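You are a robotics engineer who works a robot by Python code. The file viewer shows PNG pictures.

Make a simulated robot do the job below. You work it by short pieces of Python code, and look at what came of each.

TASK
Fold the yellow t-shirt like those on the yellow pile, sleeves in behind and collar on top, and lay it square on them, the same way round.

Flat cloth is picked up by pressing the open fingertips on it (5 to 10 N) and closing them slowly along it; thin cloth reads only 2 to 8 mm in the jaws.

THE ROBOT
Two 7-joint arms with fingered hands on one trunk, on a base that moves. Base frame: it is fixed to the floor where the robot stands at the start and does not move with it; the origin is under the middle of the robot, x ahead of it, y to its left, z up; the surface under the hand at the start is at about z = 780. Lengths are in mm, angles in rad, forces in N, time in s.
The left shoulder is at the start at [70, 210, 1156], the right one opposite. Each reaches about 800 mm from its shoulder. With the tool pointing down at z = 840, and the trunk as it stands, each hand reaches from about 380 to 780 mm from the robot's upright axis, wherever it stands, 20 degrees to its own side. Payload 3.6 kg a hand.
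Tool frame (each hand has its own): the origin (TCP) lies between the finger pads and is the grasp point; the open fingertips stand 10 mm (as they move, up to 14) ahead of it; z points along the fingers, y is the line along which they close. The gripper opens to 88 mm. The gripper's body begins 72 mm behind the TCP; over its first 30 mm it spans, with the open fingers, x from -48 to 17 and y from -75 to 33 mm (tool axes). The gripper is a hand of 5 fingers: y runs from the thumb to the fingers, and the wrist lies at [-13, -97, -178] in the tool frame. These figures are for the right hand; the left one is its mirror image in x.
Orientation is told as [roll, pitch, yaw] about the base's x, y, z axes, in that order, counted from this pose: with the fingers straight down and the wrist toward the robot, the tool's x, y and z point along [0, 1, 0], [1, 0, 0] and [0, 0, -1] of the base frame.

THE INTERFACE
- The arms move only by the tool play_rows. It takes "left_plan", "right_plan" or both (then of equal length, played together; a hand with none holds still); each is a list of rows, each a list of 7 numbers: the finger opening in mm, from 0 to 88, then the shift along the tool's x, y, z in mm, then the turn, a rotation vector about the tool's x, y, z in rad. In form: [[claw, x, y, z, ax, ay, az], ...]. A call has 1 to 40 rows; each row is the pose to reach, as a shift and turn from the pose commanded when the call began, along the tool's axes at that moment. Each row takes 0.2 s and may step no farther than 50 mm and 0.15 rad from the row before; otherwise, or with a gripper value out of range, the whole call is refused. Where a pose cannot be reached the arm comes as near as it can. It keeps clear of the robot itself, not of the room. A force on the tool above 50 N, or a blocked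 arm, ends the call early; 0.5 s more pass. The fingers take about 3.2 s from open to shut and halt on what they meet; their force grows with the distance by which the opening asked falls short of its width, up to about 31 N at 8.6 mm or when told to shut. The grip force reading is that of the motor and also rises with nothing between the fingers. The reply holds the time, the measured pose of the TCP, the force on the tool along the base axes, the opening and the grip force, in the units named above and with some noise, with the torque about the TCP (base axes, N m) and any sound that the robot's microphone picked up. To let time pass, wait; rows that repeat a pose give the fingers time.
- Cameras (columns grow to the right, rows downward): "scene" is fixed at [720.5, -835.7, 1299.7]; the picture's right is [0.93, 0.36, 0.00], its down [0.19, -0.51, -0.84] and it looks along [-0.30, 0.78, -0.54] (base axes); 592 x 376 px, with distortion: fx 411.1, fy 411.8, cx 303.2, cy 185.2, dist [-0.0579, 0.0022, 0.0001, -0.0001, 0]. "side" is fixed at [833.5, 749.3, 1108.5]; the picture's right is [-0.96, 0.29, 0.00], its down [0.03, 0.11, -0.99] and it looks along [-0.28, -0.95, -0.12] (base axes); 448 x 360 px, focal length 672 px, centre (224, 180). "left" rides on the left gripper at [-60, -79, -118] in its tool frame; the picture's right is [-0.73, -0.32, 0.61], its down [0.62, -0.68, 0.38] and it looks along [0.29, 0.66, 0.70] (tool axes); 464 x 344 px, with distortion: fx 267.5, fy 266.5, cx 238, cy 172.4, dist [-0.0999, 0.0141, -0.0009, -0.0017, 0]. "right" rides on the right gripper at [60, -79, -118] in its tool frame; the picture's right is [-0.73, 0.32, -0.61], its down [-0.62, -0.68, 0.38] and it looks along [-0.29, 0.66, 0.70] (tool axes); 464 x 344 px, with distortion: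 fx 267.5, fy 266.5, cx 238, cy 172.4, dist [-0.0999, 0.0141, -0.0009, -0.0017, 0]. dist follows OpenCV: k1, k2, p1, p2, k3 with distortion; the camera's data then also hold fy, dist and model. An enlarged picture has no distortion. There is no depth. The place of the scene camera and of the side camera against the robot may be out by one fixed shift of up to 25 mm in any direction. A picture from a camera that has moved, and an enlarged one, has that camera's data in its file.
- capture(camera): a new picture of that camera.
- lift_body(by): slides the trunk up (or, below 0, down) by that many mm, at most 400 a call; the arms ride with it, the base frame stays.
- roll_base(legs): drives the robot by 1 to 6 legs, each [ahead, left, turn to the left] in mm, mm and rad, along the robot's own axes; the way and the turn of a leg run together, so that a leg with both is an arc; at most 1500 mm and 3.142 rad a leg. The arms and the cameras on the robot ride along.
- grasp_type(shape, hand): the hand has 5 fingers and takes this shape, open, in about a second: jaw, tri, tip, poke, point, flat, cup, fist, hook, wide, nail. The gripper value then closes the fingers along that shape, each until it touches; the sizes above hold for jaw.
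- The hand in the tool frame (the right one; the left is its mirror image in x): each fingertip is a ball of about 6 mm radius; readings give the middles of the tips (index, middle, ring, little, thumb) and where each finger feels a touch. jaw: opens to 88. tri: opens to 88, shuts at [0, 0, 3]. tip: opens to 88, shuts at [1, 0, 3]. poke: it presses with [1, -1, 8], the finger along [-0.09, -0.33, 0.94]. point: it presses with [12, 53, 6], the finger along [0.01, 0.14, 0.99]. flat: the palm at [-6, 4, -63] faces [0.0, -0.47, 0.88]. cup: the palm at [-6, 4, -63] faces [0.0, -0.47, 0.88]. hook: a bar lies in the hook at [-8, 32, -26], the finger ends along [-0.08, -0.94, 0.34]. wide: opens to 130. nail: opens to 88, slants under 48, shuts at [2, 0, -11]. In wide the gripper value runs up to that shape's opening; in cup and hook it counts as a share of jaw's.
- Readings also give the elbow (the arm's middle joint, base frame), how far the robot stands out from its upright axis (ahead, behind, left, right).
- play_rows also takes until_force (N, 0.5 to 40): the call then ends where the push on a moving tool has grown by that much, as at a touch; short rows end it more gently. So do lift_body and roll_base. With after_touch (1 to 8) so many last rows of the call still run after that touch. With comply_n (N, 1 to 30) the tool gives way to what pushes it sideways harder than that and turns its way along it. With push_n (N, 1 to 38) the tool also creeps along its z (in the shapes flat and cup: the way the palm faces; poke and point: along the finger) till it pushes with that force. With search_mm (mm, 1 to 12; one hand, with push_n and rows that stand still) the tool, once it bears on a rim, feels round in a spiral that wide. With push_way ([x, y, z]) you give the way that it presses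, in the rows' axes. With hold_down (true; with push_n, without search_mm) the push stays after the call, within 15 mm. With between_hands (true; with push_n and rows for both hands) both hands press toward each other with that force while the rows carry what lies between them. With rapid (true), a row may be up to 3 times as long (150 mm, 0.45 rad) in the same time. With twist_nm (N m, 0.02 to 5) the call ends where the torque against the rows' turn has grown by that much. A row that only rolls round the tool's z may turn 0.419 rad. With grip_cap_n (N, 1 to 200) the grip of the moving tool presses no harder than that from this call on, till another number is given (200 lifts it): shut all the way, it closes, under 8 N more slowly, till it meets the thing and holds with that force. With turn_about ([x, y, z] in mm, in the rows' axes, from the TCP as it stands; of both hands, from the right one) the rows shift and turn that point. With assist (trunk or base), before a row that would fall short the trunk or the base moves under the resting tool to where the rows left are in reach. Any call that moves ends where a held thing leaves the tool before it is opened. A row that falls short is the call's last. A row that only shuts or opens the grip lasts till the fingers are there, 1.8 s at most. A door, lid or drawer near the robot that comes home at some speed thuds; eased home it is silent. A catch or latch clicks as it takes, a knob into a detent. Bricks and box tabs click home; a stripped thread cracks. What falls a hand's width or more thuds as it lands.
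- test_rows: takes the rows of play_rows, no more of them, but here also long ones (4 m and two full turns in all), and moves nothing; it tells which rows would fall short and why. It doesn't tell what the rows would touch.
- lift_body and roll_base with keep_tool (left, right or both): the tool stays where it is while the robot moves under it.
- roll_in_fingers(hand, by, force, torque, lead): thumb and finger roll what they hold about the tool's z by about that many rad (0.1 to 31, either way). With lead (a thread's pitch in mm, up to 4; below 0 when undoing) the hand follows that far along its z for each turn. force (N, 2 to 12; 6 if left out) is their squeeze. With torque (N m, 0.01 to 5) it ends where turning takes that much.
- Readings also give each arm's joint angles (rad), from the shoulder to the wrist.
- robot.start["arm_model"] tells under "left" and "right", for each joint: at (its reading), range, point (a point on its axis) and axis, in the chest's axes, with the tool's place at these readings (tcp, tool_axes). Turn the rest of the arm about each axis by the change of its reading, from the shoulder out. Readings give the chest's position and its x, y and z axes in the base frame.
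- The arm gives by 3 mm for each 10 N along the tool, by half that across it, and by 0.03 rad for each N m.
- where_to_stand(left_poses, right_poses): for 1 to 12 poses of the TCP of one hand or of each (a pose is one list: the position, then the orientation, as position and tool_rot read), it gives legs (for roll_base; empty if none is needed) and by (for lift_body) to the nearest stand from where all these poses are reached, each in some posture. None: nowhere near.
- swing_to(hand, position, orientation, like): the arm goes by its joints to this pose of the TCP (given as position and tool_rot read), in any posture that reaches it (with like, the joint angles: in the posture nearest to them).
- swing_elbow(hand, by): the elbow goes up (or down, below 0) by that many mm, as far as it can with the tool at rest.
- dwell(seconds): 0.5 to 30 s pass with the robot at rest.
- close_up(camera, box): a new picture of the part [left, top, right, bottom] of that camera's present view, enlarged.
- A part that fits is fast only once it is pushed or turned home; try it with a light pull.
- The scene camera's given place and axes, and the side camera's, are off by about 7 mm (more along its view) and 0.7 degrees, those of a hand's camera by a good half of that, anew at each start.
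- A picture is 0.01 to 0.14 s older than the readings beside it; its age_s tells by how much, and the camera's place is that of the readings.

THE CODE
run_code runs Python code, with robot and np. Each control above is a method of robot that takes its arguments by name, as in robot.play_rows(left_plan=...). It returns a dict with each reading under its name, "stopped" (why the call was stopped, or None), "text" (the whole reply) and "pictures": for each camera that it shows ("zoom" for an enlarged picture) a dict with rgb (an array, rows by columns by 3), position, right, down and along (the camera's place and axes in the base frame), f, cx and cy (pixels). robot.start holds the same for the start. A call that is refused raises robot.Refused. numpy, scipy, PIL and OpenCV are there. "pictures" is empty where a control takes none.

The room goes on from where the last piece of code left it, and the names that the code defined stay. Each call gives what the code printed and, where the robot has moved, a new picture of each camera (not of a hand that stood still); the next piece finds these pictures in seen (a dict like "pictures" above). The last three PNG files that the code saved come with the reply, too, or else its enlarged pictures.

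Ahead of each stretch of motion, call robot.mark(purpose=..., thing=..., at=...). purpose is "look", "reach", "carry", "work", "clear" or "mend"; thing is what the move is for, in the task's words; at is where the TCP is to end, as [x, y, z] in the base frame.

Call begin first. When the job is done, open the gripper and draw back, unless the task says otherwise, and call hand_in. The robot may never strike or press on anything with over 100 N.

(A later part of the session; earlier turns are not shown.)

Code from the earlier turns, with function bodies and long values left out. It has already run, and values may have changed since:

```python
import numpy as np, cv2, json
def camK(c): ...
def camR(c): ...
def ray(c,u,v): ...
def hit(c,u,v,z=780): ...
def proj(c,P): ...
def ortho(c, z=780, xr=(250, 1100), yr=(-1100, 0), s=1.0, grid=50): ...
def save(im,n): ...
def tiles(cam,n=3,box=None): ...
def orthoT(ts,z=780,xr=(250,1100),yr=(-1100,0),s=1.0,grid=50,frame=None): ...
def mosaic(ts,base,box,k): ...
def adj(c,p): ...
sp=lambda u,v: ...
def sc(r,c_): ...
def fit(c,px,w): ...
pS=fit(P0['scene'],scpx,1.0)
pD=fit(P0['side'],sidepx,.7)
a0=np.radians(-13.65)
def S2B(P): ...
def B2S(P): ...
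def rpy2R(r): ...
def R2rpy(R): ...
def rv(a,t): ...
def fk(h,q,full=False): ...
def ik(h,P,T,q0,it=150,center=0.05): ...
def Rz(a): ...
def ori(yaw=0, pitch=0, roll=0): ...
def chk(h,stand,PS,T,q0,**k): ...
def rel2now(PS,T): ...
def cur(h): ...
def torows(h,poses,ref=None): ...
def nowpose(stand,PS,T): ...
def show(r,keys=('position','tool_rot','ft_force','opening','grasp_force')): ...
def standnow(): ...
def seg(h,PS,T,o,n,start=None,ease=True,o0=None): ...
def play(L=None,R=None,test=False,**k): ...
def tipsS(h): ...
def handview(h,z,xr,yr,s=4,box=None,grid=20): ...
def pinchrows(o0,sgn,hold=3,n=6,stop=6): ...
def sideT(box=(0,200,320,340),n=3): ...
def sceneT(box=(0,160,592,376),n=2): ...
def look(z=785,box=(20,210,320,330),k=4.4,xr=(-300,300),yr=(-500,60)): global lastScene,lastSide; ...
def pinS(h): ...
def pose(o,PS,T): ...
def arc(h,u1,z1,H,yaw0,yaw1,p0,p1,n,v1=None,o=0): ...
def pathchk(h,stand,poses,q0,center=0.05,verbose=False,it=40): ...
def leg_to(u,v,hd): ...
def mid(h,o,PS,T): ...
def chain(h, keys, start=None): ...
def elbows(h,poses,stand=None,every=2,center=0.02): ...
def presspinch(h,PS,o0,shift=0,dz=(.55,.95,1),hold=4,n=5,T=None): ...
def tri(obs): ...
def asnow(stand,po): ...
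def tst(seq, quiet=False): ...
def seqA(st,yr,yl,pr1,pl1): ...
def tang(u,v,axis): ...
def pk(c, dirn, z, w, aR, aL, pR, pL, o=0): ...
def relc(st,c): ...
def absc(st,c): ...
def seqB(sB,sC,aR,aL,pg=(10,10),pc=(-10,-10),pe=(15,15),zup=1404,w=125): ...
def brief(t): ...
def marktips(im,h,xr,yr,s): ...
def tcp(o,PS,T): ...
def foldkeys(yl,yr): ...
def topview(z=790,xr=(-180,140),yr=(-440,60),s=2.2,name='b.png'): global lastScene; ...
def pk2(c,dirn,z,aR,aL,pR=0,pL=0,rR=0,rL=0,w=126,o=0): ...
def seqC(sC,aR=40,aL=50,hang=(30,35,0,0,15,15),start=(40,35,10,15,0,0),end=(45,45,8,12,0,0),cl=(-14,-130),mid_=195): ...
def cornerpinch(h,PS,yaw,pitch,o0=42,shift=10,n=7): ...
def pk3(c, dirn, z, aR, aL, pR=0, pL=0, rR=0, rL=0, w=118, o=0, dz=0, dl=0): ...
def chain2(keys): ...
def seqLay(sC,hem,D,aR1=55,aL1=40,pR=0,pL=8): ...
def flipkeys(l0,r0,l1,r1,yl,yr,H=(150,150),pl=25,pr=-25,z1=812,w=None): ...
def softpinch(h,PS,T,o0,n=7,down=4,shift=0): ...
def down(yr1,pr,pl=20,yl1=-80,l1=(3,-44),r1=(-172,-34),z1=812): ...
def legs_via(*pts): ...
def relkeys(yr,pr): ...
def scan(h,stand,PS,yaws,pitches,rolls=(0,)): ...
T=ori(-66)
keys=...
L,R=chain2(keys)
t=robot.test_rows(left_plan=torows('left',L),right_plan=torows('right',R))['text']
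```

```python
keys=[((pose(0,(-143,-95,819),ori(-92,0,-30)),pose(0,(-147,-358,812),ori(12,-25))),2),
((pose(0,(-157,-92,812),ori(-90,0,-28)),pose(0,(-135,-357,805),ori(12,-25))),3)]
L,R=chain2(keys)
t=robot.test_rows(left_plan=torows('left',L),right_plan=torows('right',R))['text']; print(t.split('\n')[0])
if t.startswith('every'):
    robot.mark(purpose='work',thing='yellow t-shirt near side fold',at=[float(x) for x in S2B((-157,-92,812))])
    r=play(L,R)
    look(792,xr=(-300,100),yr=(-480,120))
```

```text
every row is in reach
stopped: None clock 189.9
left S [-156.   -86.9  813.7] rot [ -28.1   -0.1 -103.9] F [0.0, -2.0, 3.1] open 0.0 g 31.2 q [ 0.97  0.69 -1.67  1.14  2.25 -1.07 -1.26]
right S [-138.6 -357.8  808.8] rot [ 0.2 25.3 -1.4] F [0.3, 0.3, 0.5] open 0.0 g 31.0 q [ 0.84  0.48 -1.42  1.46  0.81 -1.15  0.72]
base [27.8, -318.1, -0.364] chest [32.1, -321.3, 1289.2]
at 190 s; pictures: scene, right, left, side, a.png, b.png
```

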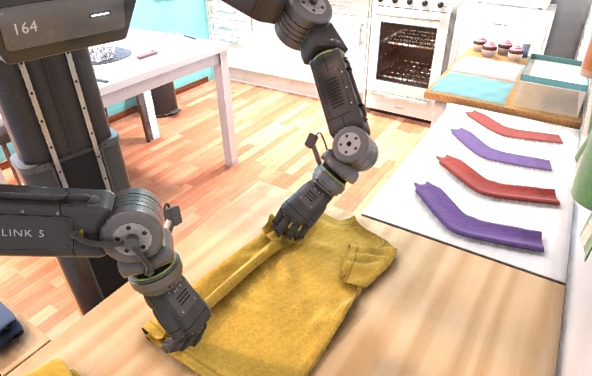

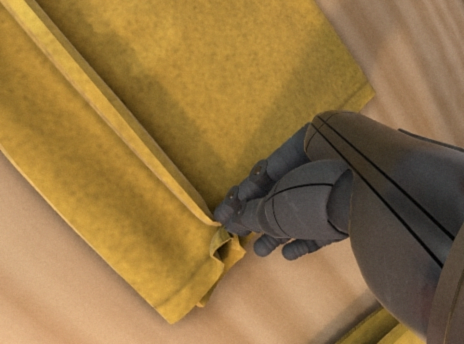

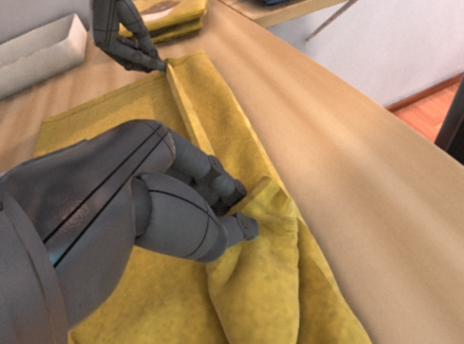

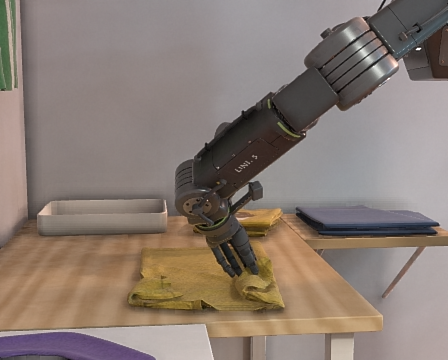

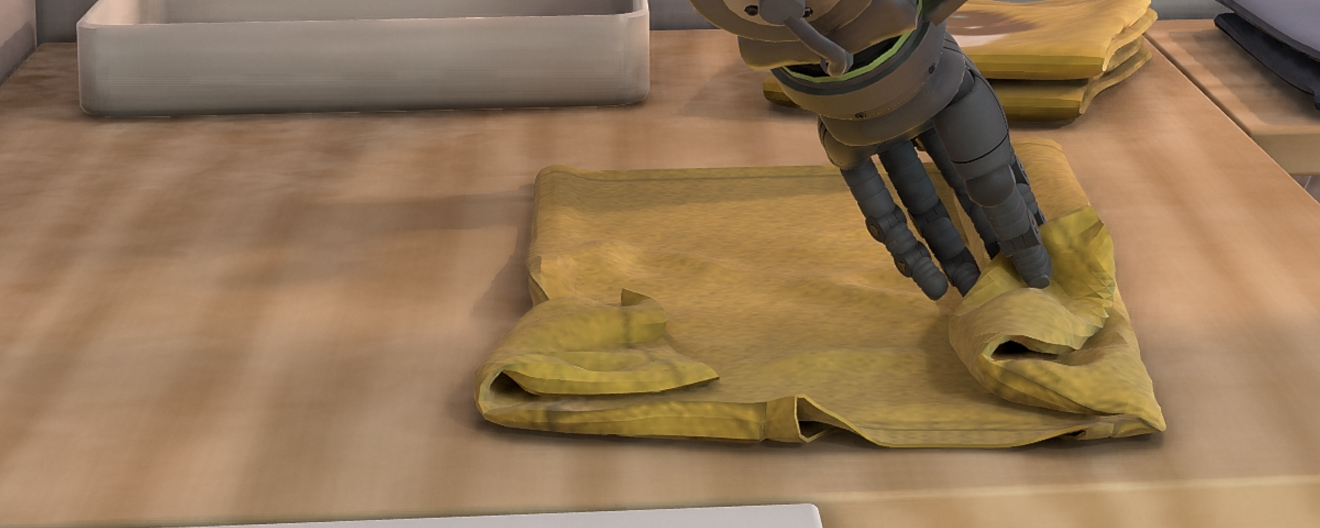

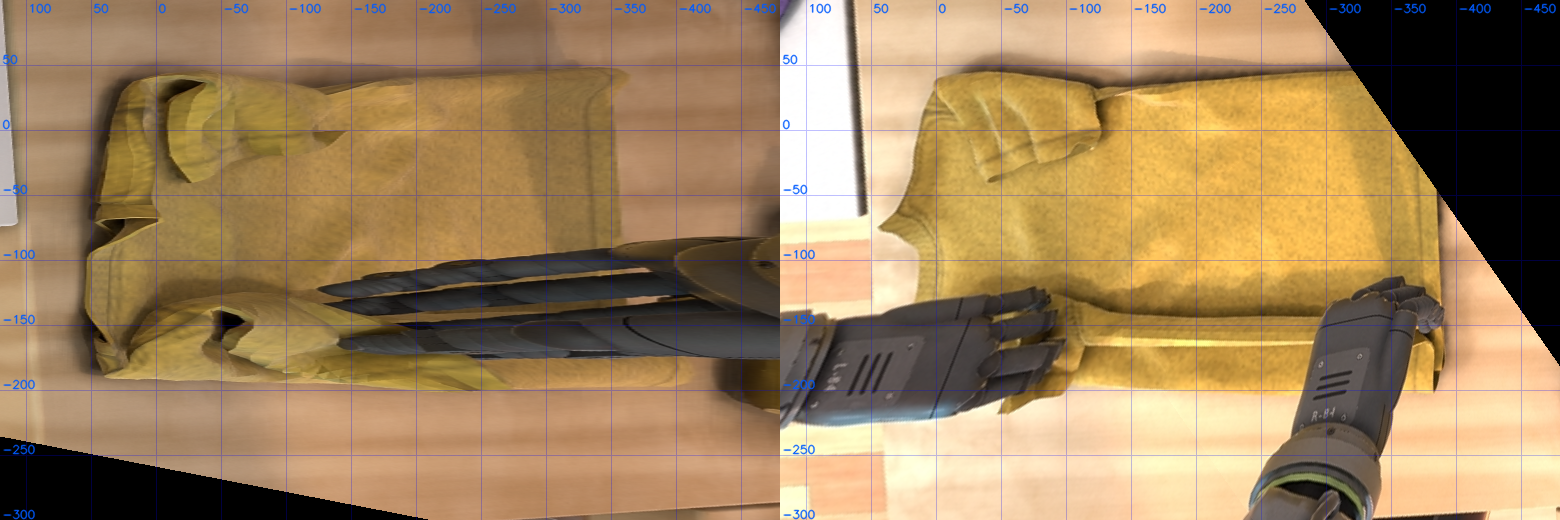

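```python
keys=[((pose(20,(-157,-91,815),ori(-88,0,-26)),pose(20,(-131,-357,808),ori(12,-22))),4),
((pose(28,(-168,-85,852),ori(-75,0,-10)),pose(26,(-140,-356,832),ori(12,-10))),4),
((pose(20,(-205,-70,868),ori(-55,0,0)),pose(20,(-175,-355,840),ori(10,0))),4)]
L,R=chain2(keys)
t=robot.test_rows(left_plan=torows('left',L),right_plan=torows('right',R))['text']; print(t.split('\n')[0])
if t.startswith('every'):
    robot.mark(purpose='clear',thing='yellow t-shirt near side fold',at=[float(x) for x in S2B((-205,-70,868))])
    r=play(L,R)
    look(795,xr=(-300,100),yr=(-480,120))
    save(robot.close_up(camera='scene',box=[130,190,370,360])['pictures']['zoom']['rgb'],'c.png')
```

```text
every row is in reach
stopped: None clock 193.0
left S [-207.3  -66.2  870.1] rot [ -0.2   0.3 -68.5] F [0.4, -0.2, 0.2] open 20.4 g 0.2 q [ 0.87  1.21 -1.7   2.14  0.52 -0.5   0.56]
right S [-179.2 -355.7  841.4] rot [ 0.2 -0.2 -4. ] F [0.1, 0.0, -0.2] open 21.1 g 0.0 q [ 0.63  0.73 -1.41  1.96  0.15 -1.06  1.16]
base [27.8, -318.1, -0.364] chest [31.2, -320.8, 1289.5]
at 193 s; pictures: scene, right, left, side, a.png, b.png, c.png
```

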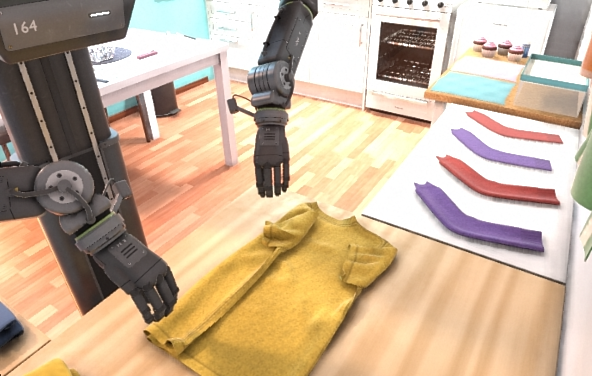

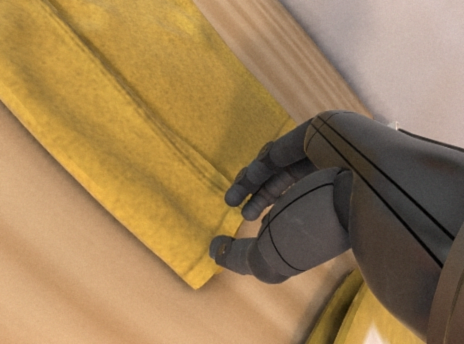

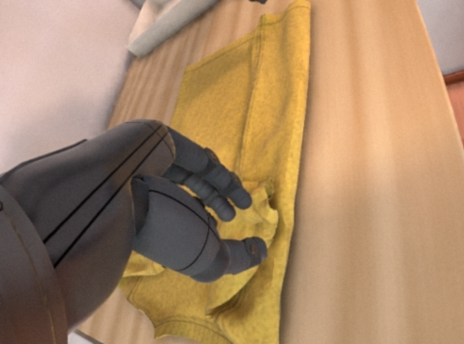

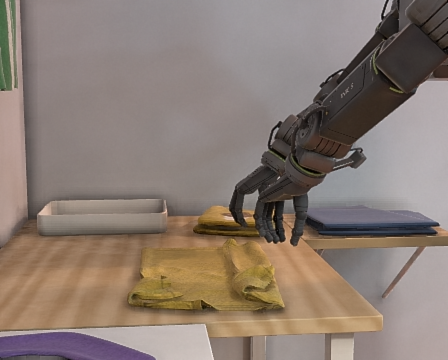

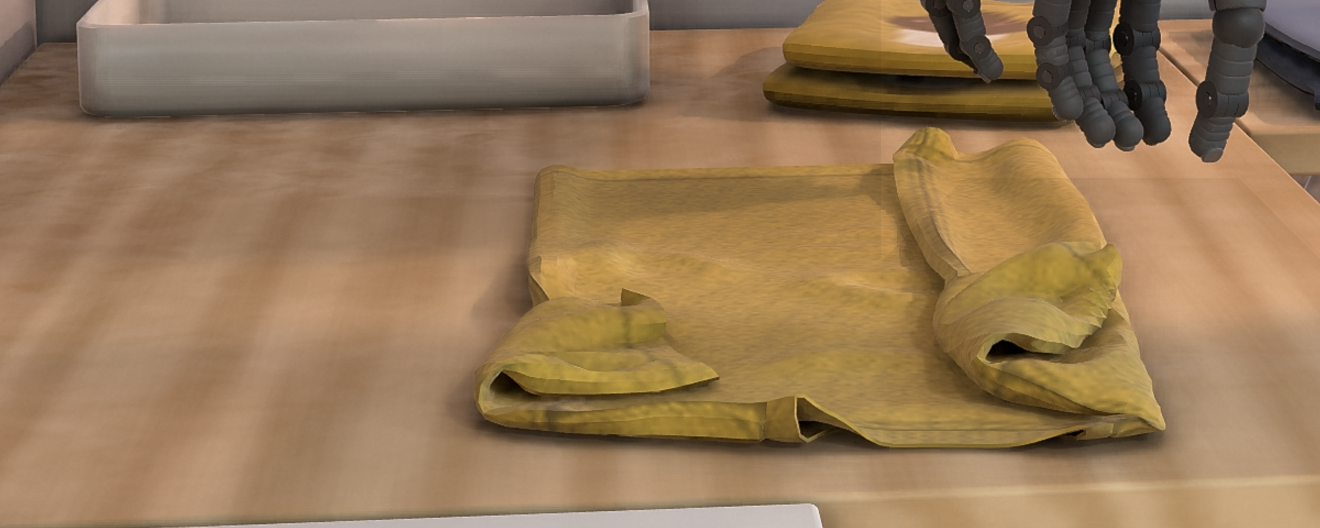

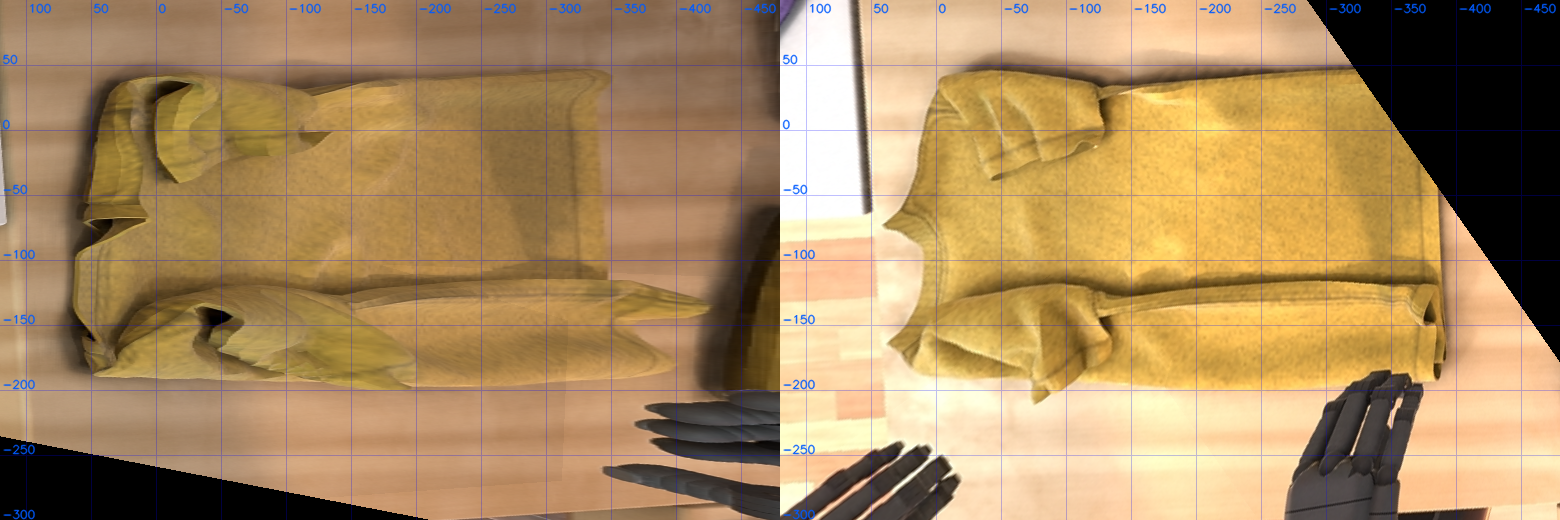

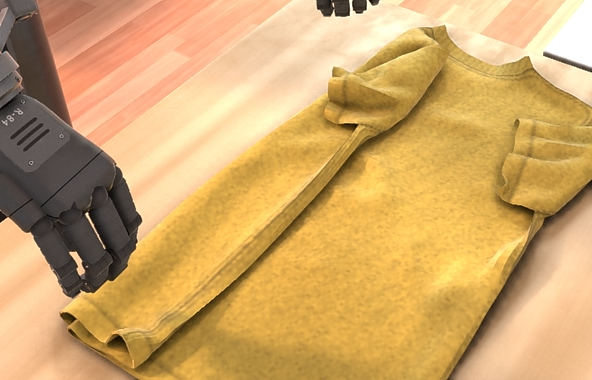

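```python
zl=robot.close_up(camera='left',box=[180,150,320,300])['pictures']['zoom']; zs=adj(robot.close_up(camera='side',box=[220,250,296,311])['pictures']['zoom'],pD); zc=adj(robot.close_up(camera='scene',box=[245,195,335,252])['pictures']['zoom'],pS)
save(cv2.resize(zl['rgb'],None,fx=2,fy=2),'a.png'); save(cv2.resize(zs['rgb'],None,fx=2,fy=2),'b.png'); save(cv2.resize(zc['rgb'],None,fx=2,fy=2),'c.png')
```

```text
at 193 s; pictures: a.png, b.png, c.png
```

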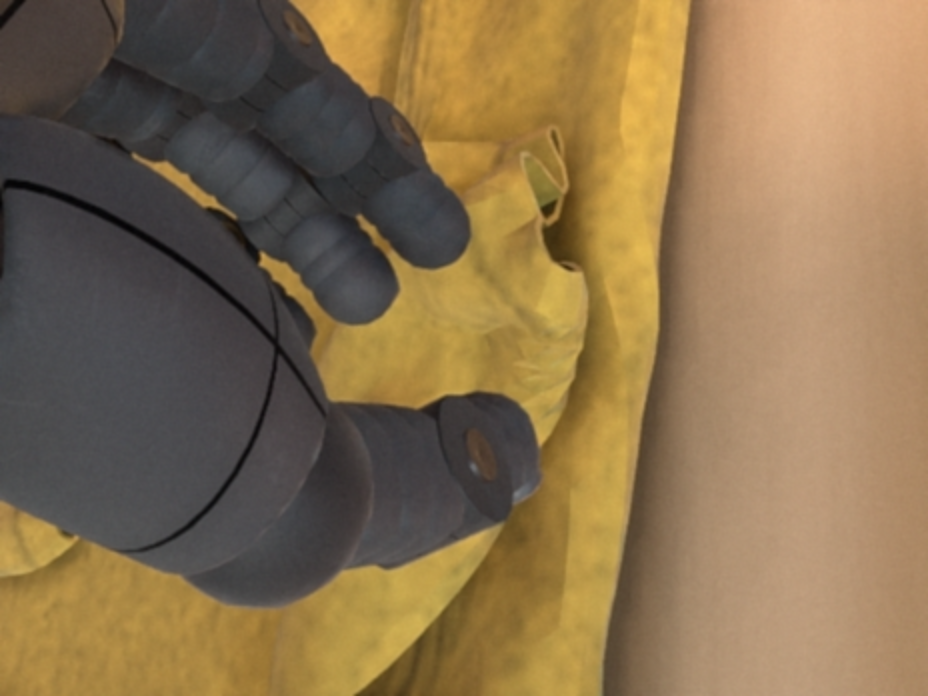

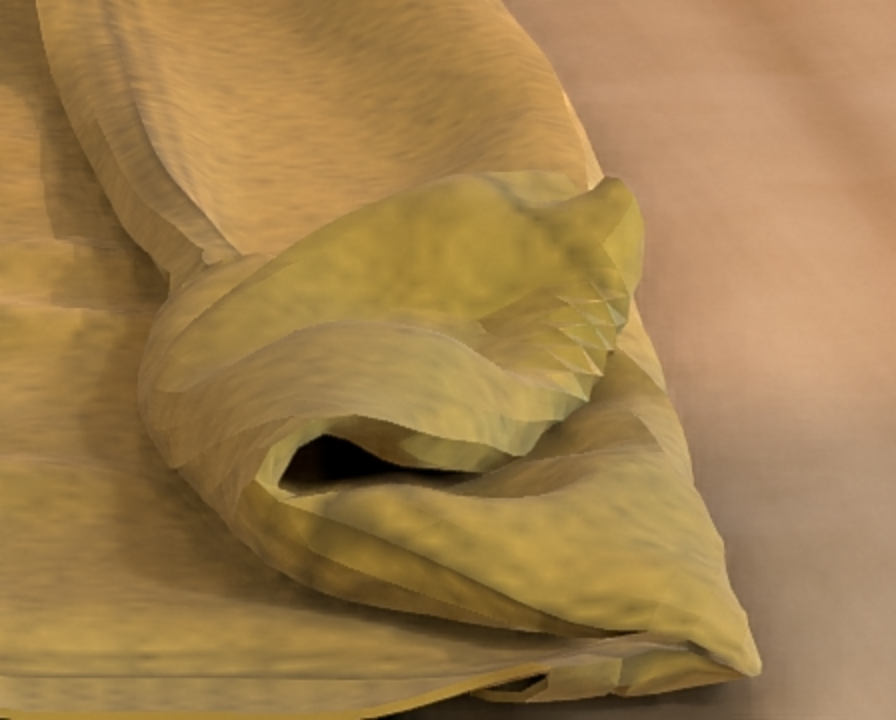

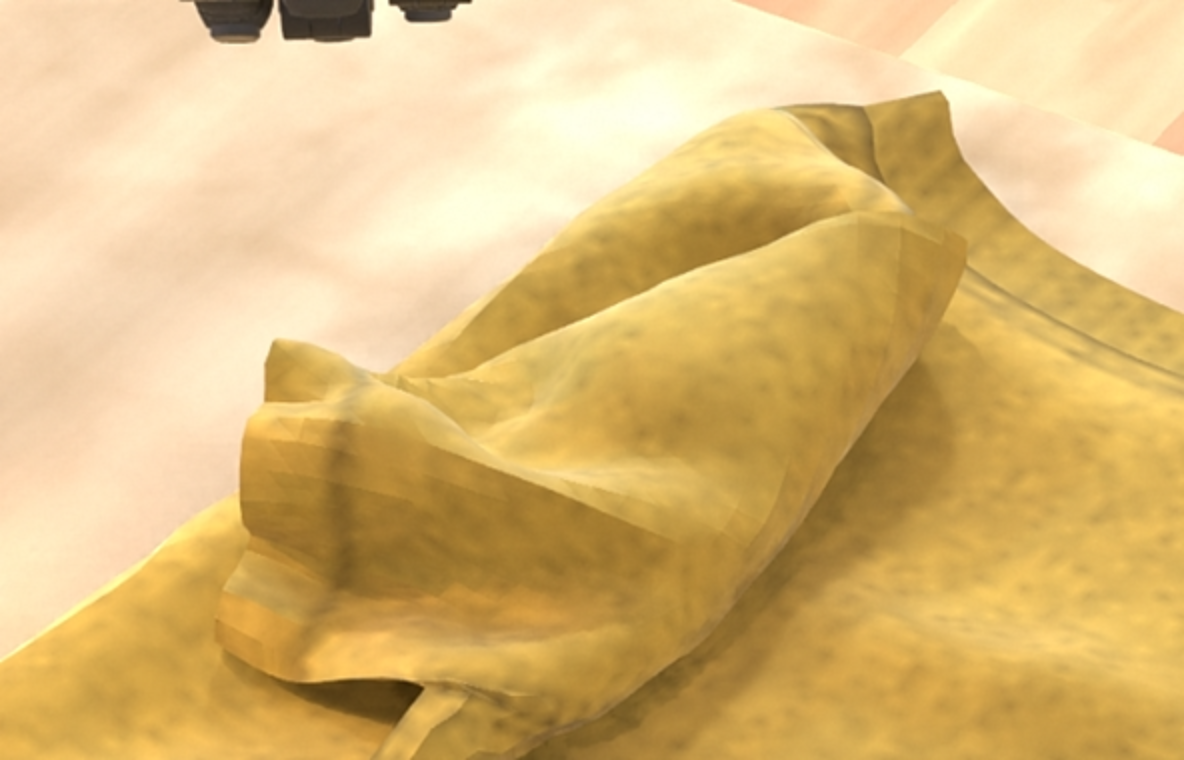

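```python
h2=lambda c,u,v:(c,u/2,v/2)
print('tip',B2S(tri([h2(zl,575,266),h2(zc,277,340),h2(zs,612,178)])), B2S(tri([h2(zc,277,340),h2(zs,612,178)])),B2S(tri([h2(zl,575,266),h2(zc,277,340)])))
print('pleat',B2S(tri([h2(zl,525,152),h2(zc,250,420)])),B2S(tri([h2(zs,565,172),h2(zc,250,420)])))
print('lower',B2S(tri([h2(zl,555,128),h2(zc,218,630)])))
print('pleat mid',B2S(tri([h2(zs,455,174),h2(zc,400,395)])))
print('shoulder bend',B2S(tri([h2(zs,265,470),h2(zc,962,240)])))
print('collar tip',B2S(tri([h2(zs,545,690),h2(zc,942,93)])))
print('armpit',B2S(tri([h2(zs,215,255),h2(zc,440,690)])))
```

```text
tip [-191.29  -94.77  817.03] [-188.23 -100.43  820.01] [-194.48  -92.61  813.19]
pleat [-183.14 -113.25  816.83] [-182.7  -114.01  817.16]
lower [-174.99 -129.45  793.55]
pleat mid [-165.78 -100.62  820.59]
shoulder bend [-131.76   -6.27  805.51]
collar tip [-164.42   40.41  791.57]
armpit [-134.82 -130.82  801.75]
at 193 s; pictures: none, as the robot has not moved
```

```python
st=standnow()
for yaw in (10,0,-10):
    L=chain('left',[(tcp(30,(-212,-92,850),ori((yaw-55)/2,20)),5),(tcp(30,(-196,-100,825),ori(yaw,40)),5),(tcp(30,(-167,-100,823),ori(yaw,40)),3),(pose(0,(-140,-98,848),ori(yaw-5,15)),5),(pose(0,(-88,-98,812),ori(yaw-15,-20)),6)])
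    print(yaw,robot.test_rows(left_plan=torows('left',L))['text'].split('\n')[0])
elbows('left',L,every=4)
```

```text
10 every row is in reach
0 every row is in reach
-10 every row is in reach
   left 0 [-210.  -73.  866.] [ 0.71  1.2  -1.58  2.15  0.25 -0.51  0.79] 0.0 [-365.  252. 1185.]
   left 4 [-212.  -92.  850.] [ 0.15  1.08 -1.2   2.12 -0.63 -0.64  1.5 ] 0.0 [-421.  242. 1124.]
   left 8 [-201.  -99.  828.] [-0.09  0.81 -1.07  1.91 -1.21 -0.92  1.87] 0.0 [-469.  194. 1059.]
   left 12 [-167. -100.  823.] [-0.07  0.71 -1.01  1.8  -1.28 -0.92  1.93] 0.0 [-468.  171. 1041.]
   left 16 [-150.  -97.  846.] [ 0.09  0.84 -0.98  2.02 -0.48 -0.88  1.37] 0.0 [-427.  197. 1069.]
   left 20 [-123.  -96.  841.] [ 0.45  0.84 -1.09  1.91  0.3  -0.99  0.92] 0.0 [-353.  185. 1093.]
   left 23 [-92. -96. 816.] [ 0.69  0.68 -1.19  1.55  0.75 -1.09  0.56] 0.0 [-298.  140. 1099.]
at 193 s; pictures: scene, side
```

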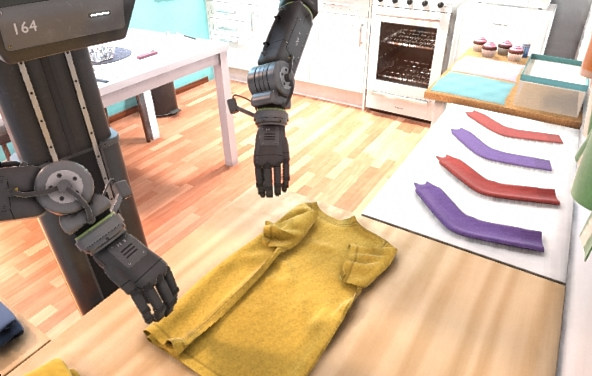

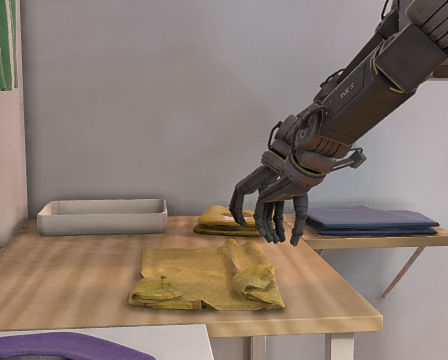

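```python
L=chain('left',[(tcp(28,(-218,-92,856),ori(-22,18)),5),(tcp(30,(-206,-104,834),ori(10,38)),5),(tcp(30,(-192,-103,824),ori(10,40)),3)])
R=chain('right',[(tcp(14,(-165,-366,812),ori(8,-5)),3),(tcp(14,(-150,-367,802),ori(8,-8)),2),(tcp(14,(-100,-367,801),ori(8,-8)),4),(tcp(26,(-50,-362,826),ori(8,0)),4)])
t=robot.test_rows(left_plan=torows('left',L),right_plan=torows('right',R))['text']; print(t.split('\n')[0])
if t.startswith('every'):
    robot.mark(purpose='reach',thing='yellow t-shirt near cuff',at=[float(x) for x in S2B((-167,-98,823))])
    r=play(L,R); print(tipsS('left').round())
    save(robot.close_up(camera='left',box=[150,130,330,310])['pictures']['zoom']['rgb'],'a.png')
    save(robot.close_up(camera='side',box=[200,220,320,315])['pictures']['zoom']['rgb'],'b.png')
    save(robot.close_up(camera='scene',box=[215,175,335,255])['pictures']['zoom']['rgb'],'c.png')
```

```text
every row is in reach
stopped: None clock 196.1
left S [-193.  -103.4  824.6] rot [ -0.1 -40.1  -3.7] F [-0.5, 0.3, -2.7] open 30.7 g 0.1 q [-0.14  0.52 -0.99  1.79 -1.26 -1.28  1.82]
right S [ -50.6 -361.9  826.5] rot [-0.3  0.3 -5.3] F [0.1, -0.4, -0.4] open 24.7 g 0.0 q [ 0.82  0.5  -1.39  1.43  0.41 -0.85  0.95]
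base [27.8, -318.1, -0.364] chest [30.7, -321.2, 1288.3]
[[-174. -105.  836.]
 [-177.  -91.  835.]
 [-181.  -78.  838.]
 [-188.  -65.  847.]
 [-208. -106.  809.]]
at 196 s; pictures: scene, right, left, side, a.png, b.png, c.png
```

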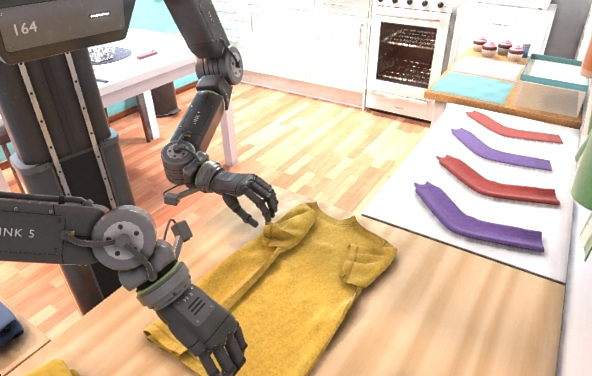

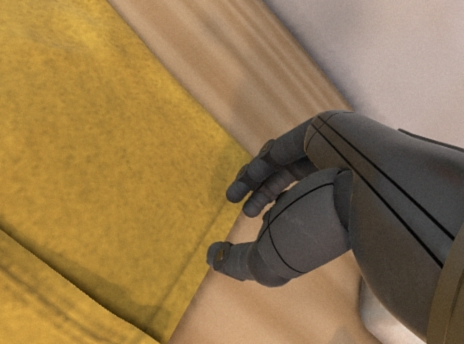

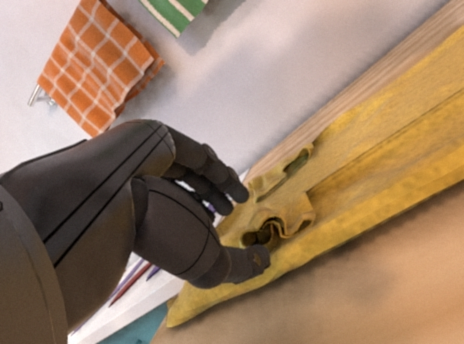

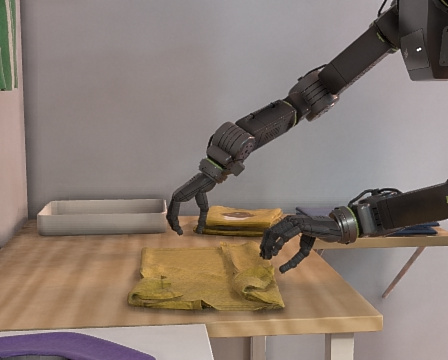

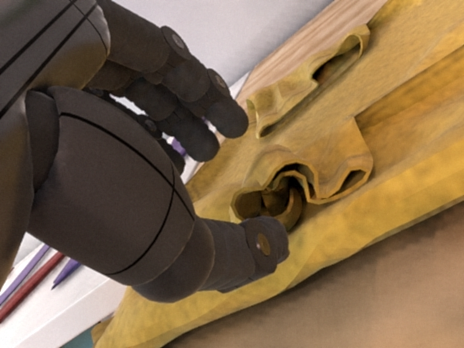

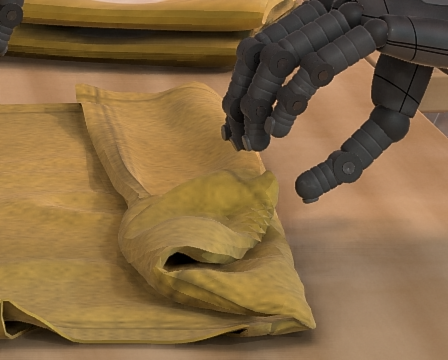

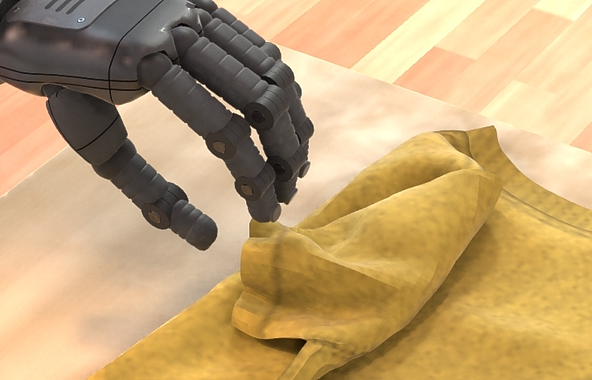

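```python
z2=robot.close_up(camera='left',box=[150,130,330,310])['pictures']['zoom']
def hitu(c,px,py,u):
    o=B2S(c['position']); d=Rz(-a0)@ray(c,px,py); return o+d*(u-o[0])/d[0]
for n,p,u in (('gap',(303,200),-184),('pleat top',(290,163),-183),('tube bottom',(290,228),-186),('tip',(236,203),-190),('lower corner',(366,176),-174),('fold top',(330,250),-190),('thumb',(275,240),-208)):
    print(n,hitu(z2,*p,u).round(1))
```

```text
gap [-184.  -109.5  801.2]
pleat top [-183.  -114.7  813.6]
tube bottom [-186.   -99.9  796.1]
tip [-190.   -94.   814.9]
lower corner [-174.  -127.3  792.4]
fold top [-190.  -107.8  784.9]
thumb [-208.  -107.9  806.5]
at 196 s; pictures: 846_zoom.png
```

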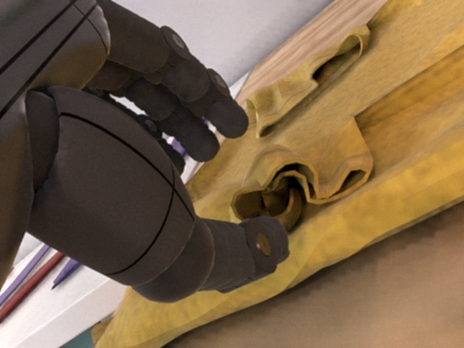

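```python
T=ori(10,40)
L=chain('left',[(tcp(30,(-186,-108,817),T),2),(tcp(30,(-171,-107,817),T),2),(tcp(28,(-161,-102,817),T),2)])
L+=[tcp(28*(1-i/5),(-161-3*i/5,-102,817-3*i/5),T) for i in range(1,6)]+[tcp(0,(-164,-102,814),T)]*2
t=robot.test_rows(left_plan=torows('left',L))['text']; print(t.split('\n')[0])
if t.startswith('every'):
    robot.mark(purpose='reach',thing='yellow t-shirt near cuff',at=[float(x) for x in S2B((-164,-102,814))])
    r=play(L,None); print(tipsS('left').round(),r['left_fingertips'])
    save(robot.close_up(camera='left',box=[150,130,330,310])['pictures']['zoom']['rgb'],'a.png')
    save(robot.close_up(camera='side',box=[200,220,320,315])['pictures']['zoom']['rgb'],'b.png')
    save(robot.close_up(camera='scene',box=[215,175,335,255])['pictures']['zoom']['rgb'],'c.png')
```

```text
every row is in reach
stopped: None clock 199.8
left S [-163.2 -101.4  813.7] rot [  0.  -40.   -3.4] F [-0.4, 0.5, -3.1] open 6.5 g 30.3 q [-0.16  0.44 -0.85  1.71 -1.29 -1.13  1.8 ]
right S [ -50.7 -362.4  826.7] rot [-0.3  0.2 -5.3] F [0.2, 0.2, -0.4] open 25.0 g 0.1 q [ 0.82  0.5  -1.39  1.44  0.41 -0.85  0.95]
base [27.8, -318.1, -0.364] chest [30.7, -321.3, 1288.7]
[[-152. -106.  818.]
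 [-158.  -91.  817.]
 [-163.  -77.  816.]
 [-170.  -67.  825.]
 [-162. -102.  818.]] [[-6.3, 10.8, 2.8], [9.0, 7.6, 1.7], [23.6, 4.8, 0.7], [35.1, 7.1, -9.4], [-1.1, 3.7, -2.3]]
at 200 s; pictures: scene, left, side, a.png, b.png, c.png
```

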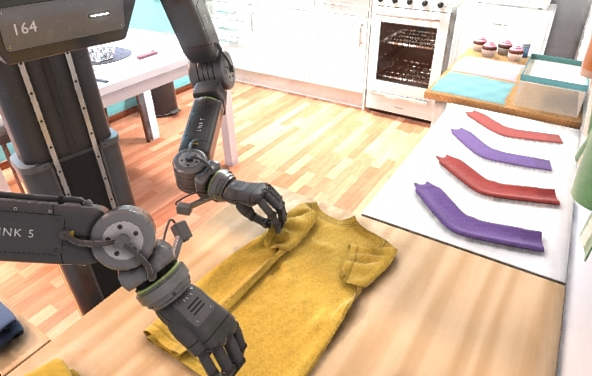

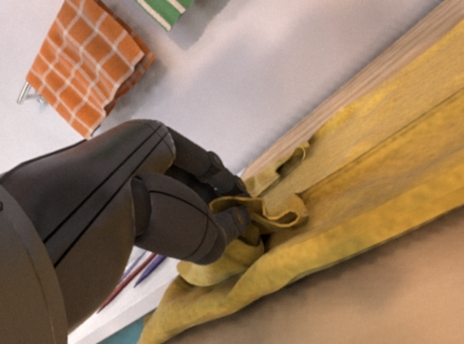

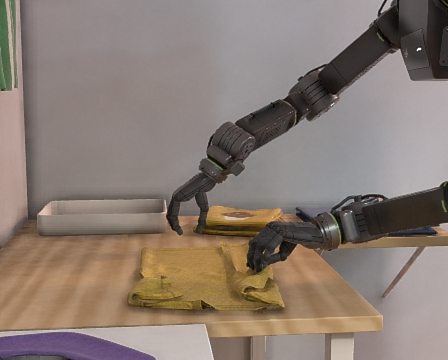

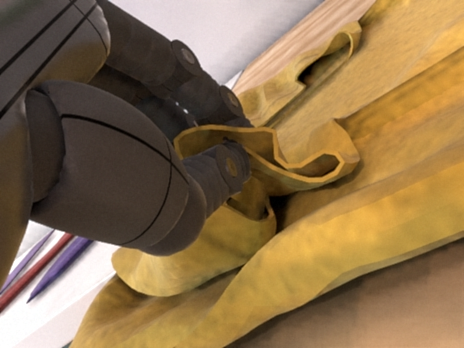

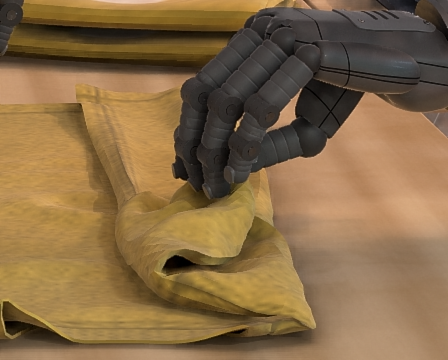

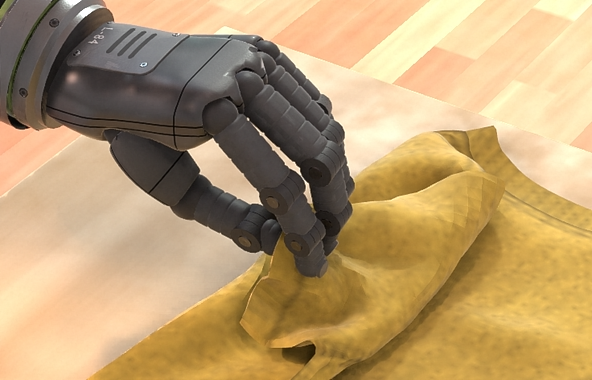

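```python
L=chain('left',[(pose(0,(-156,-97,838),ori(6,25)),3),(pose(0,(-130,-92,850),ori(0,5)),3),(pose(0,(-98,-88,832),ori(-6,-12)),3),(pose(0,(-84,-86,806),ori(-10,-26)),3)])
t=robot.test_rows(left_plan=torows('left',L))['text']; print(t.split('\n')[0])
if t.startswith('every'):
    robot.mark(purpose='work',thing='yellow t-shirt near sleeve',at=[float(x) for x in S2B((-84,-86,806))])
    r=play(L,None)
    look(795,xr=(-300,100),yr=(-480,120))
    save(robot.close_up(camera='scene',box=[225,175,405,295])['pictures']['zoom']['rgb'],'c.png')
```

```text
every row is in reach
stopped: None clock 202.9
left S [-88.  -86.3 810.3] rot [  0.   26.2 -23.8] F [-0.5, -1.0, 2.7] open 3.8 g 31.4 q [ 0.52  0.55 -0.85  1.47  0.64 -1.32  0.59]
right S [ -50.7 -362.3  826.8] rot [-0.3  0.2 -5.3] F [0.2, -0.1, 0.3] open 25.0 g 0.0 q [ 0.82  0.5  -1.39  1.44  0.41 -0.86  0.96]
base [27.8, -318.1, -0.364] chest [31.8, -321.4, 1288.4]
at 203 s; pictures: scene, left, side, a.png, b.png, c.png
```

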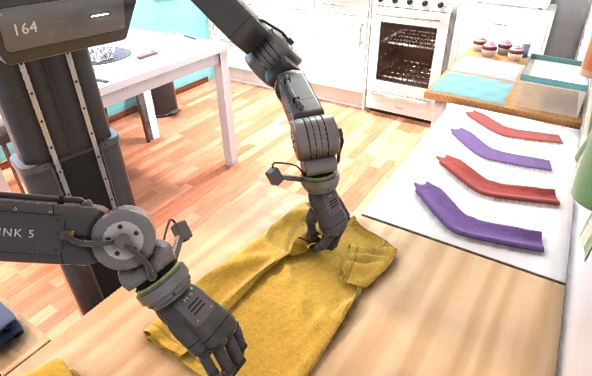

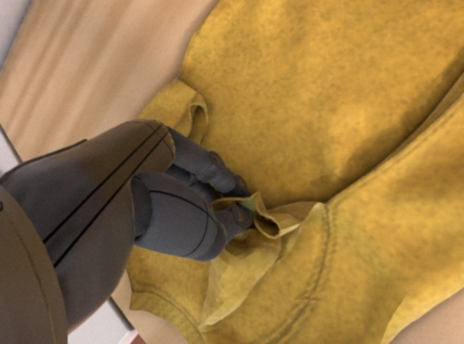

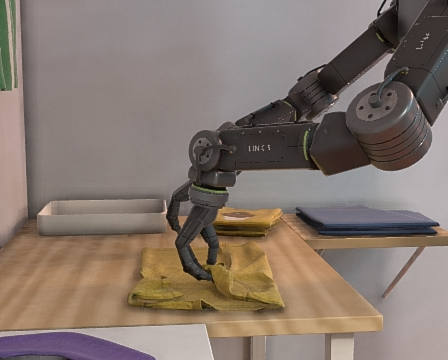

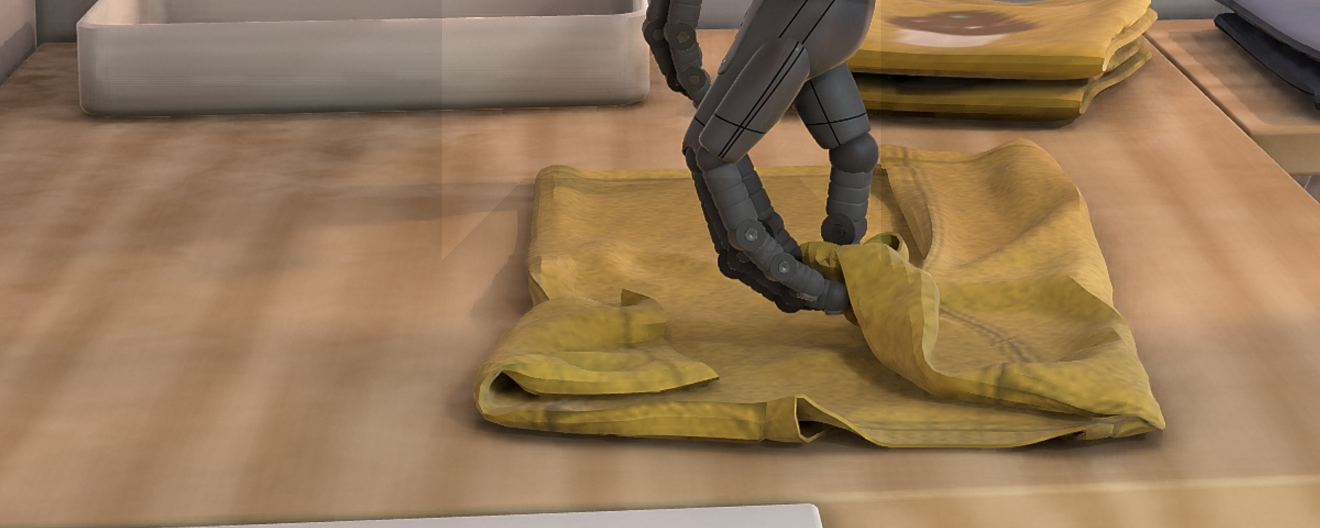

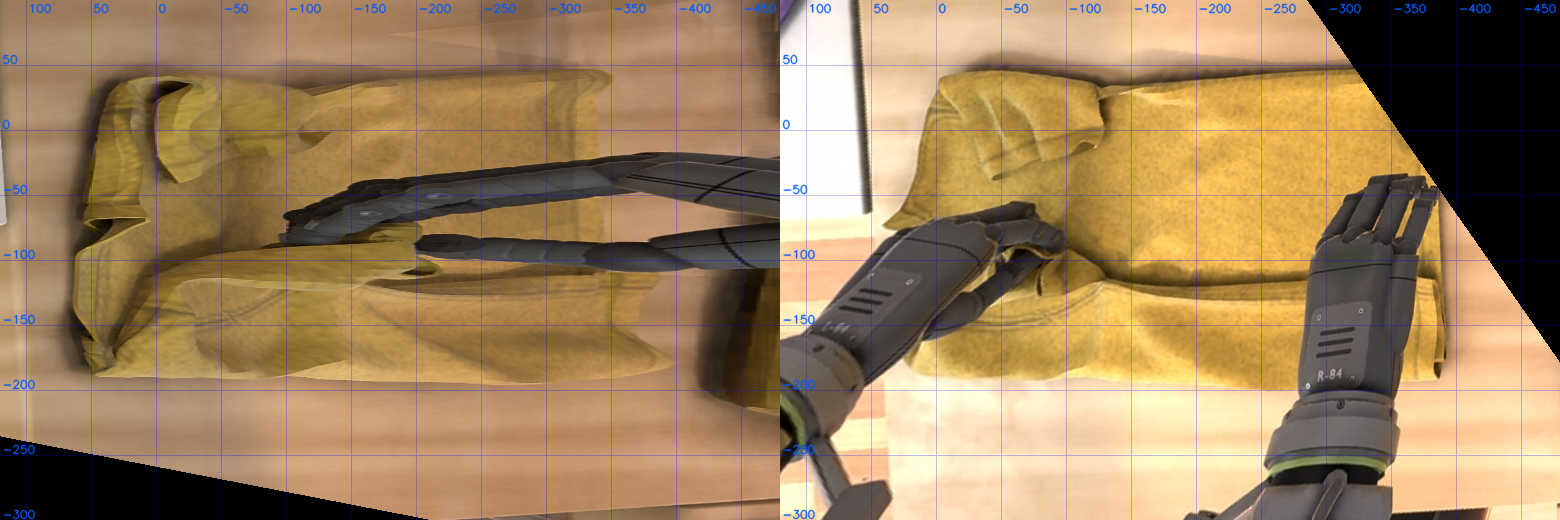

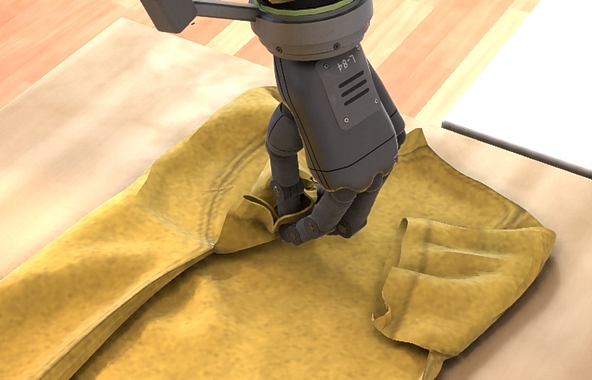

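```python
L=chain('left',[(tcp(18,(-84,-84,809),ori(-10,-12)),4),(tcp(22,(-62,-74,806),ori(-10,8)),3),(tcp(22,(-42,-62,806),ori(-10,20)),3),(tcp(24,(-48,-55,842),ori(-12,20)),3)])
t=robot.test_rows(left_plan=torows('left',L))['text']; print(t.split('\n')[0])
if t.startswith('every'):
    robot.mark(purpose='work',thing='yellow t-shirt near sleeve',at=[float(x) for x in S2B((-42,-62,806))])
    r=play(L,None)
    look(795,xr=(-300,100),yr=(-480,120))
    save(robot.close_up(camera='scene',box=[225,175,405,295])['pictures']['zoom']['rgb'],'c.png')
```

```text
every row is in reach
stopped: None clock 206.0
left S [-48.  -54.6 841.6] rot [  0.  -20.2 -25.5] F [-0.7, 0.9, -2.2] open 23.8 g 0.0 q [ 0.12  0.72 -0.66  1.75 -0.18 -0.64  1.02]
right S [ -50.7 -362.1  826.7] rot [-0.3  0.2 -5.3] F [0.1, 0.0, -0.3] open 25.0 g 0.1 q [ 0.82  0.5  -1.39  1.44  0.41 -0.85  0.96]
base [27.8, -318.1, -0.364] chest [31.4, -320.9, 1288.4]
at 206 s; pictures: scene, left, side, a.png, b.png, c.png
```

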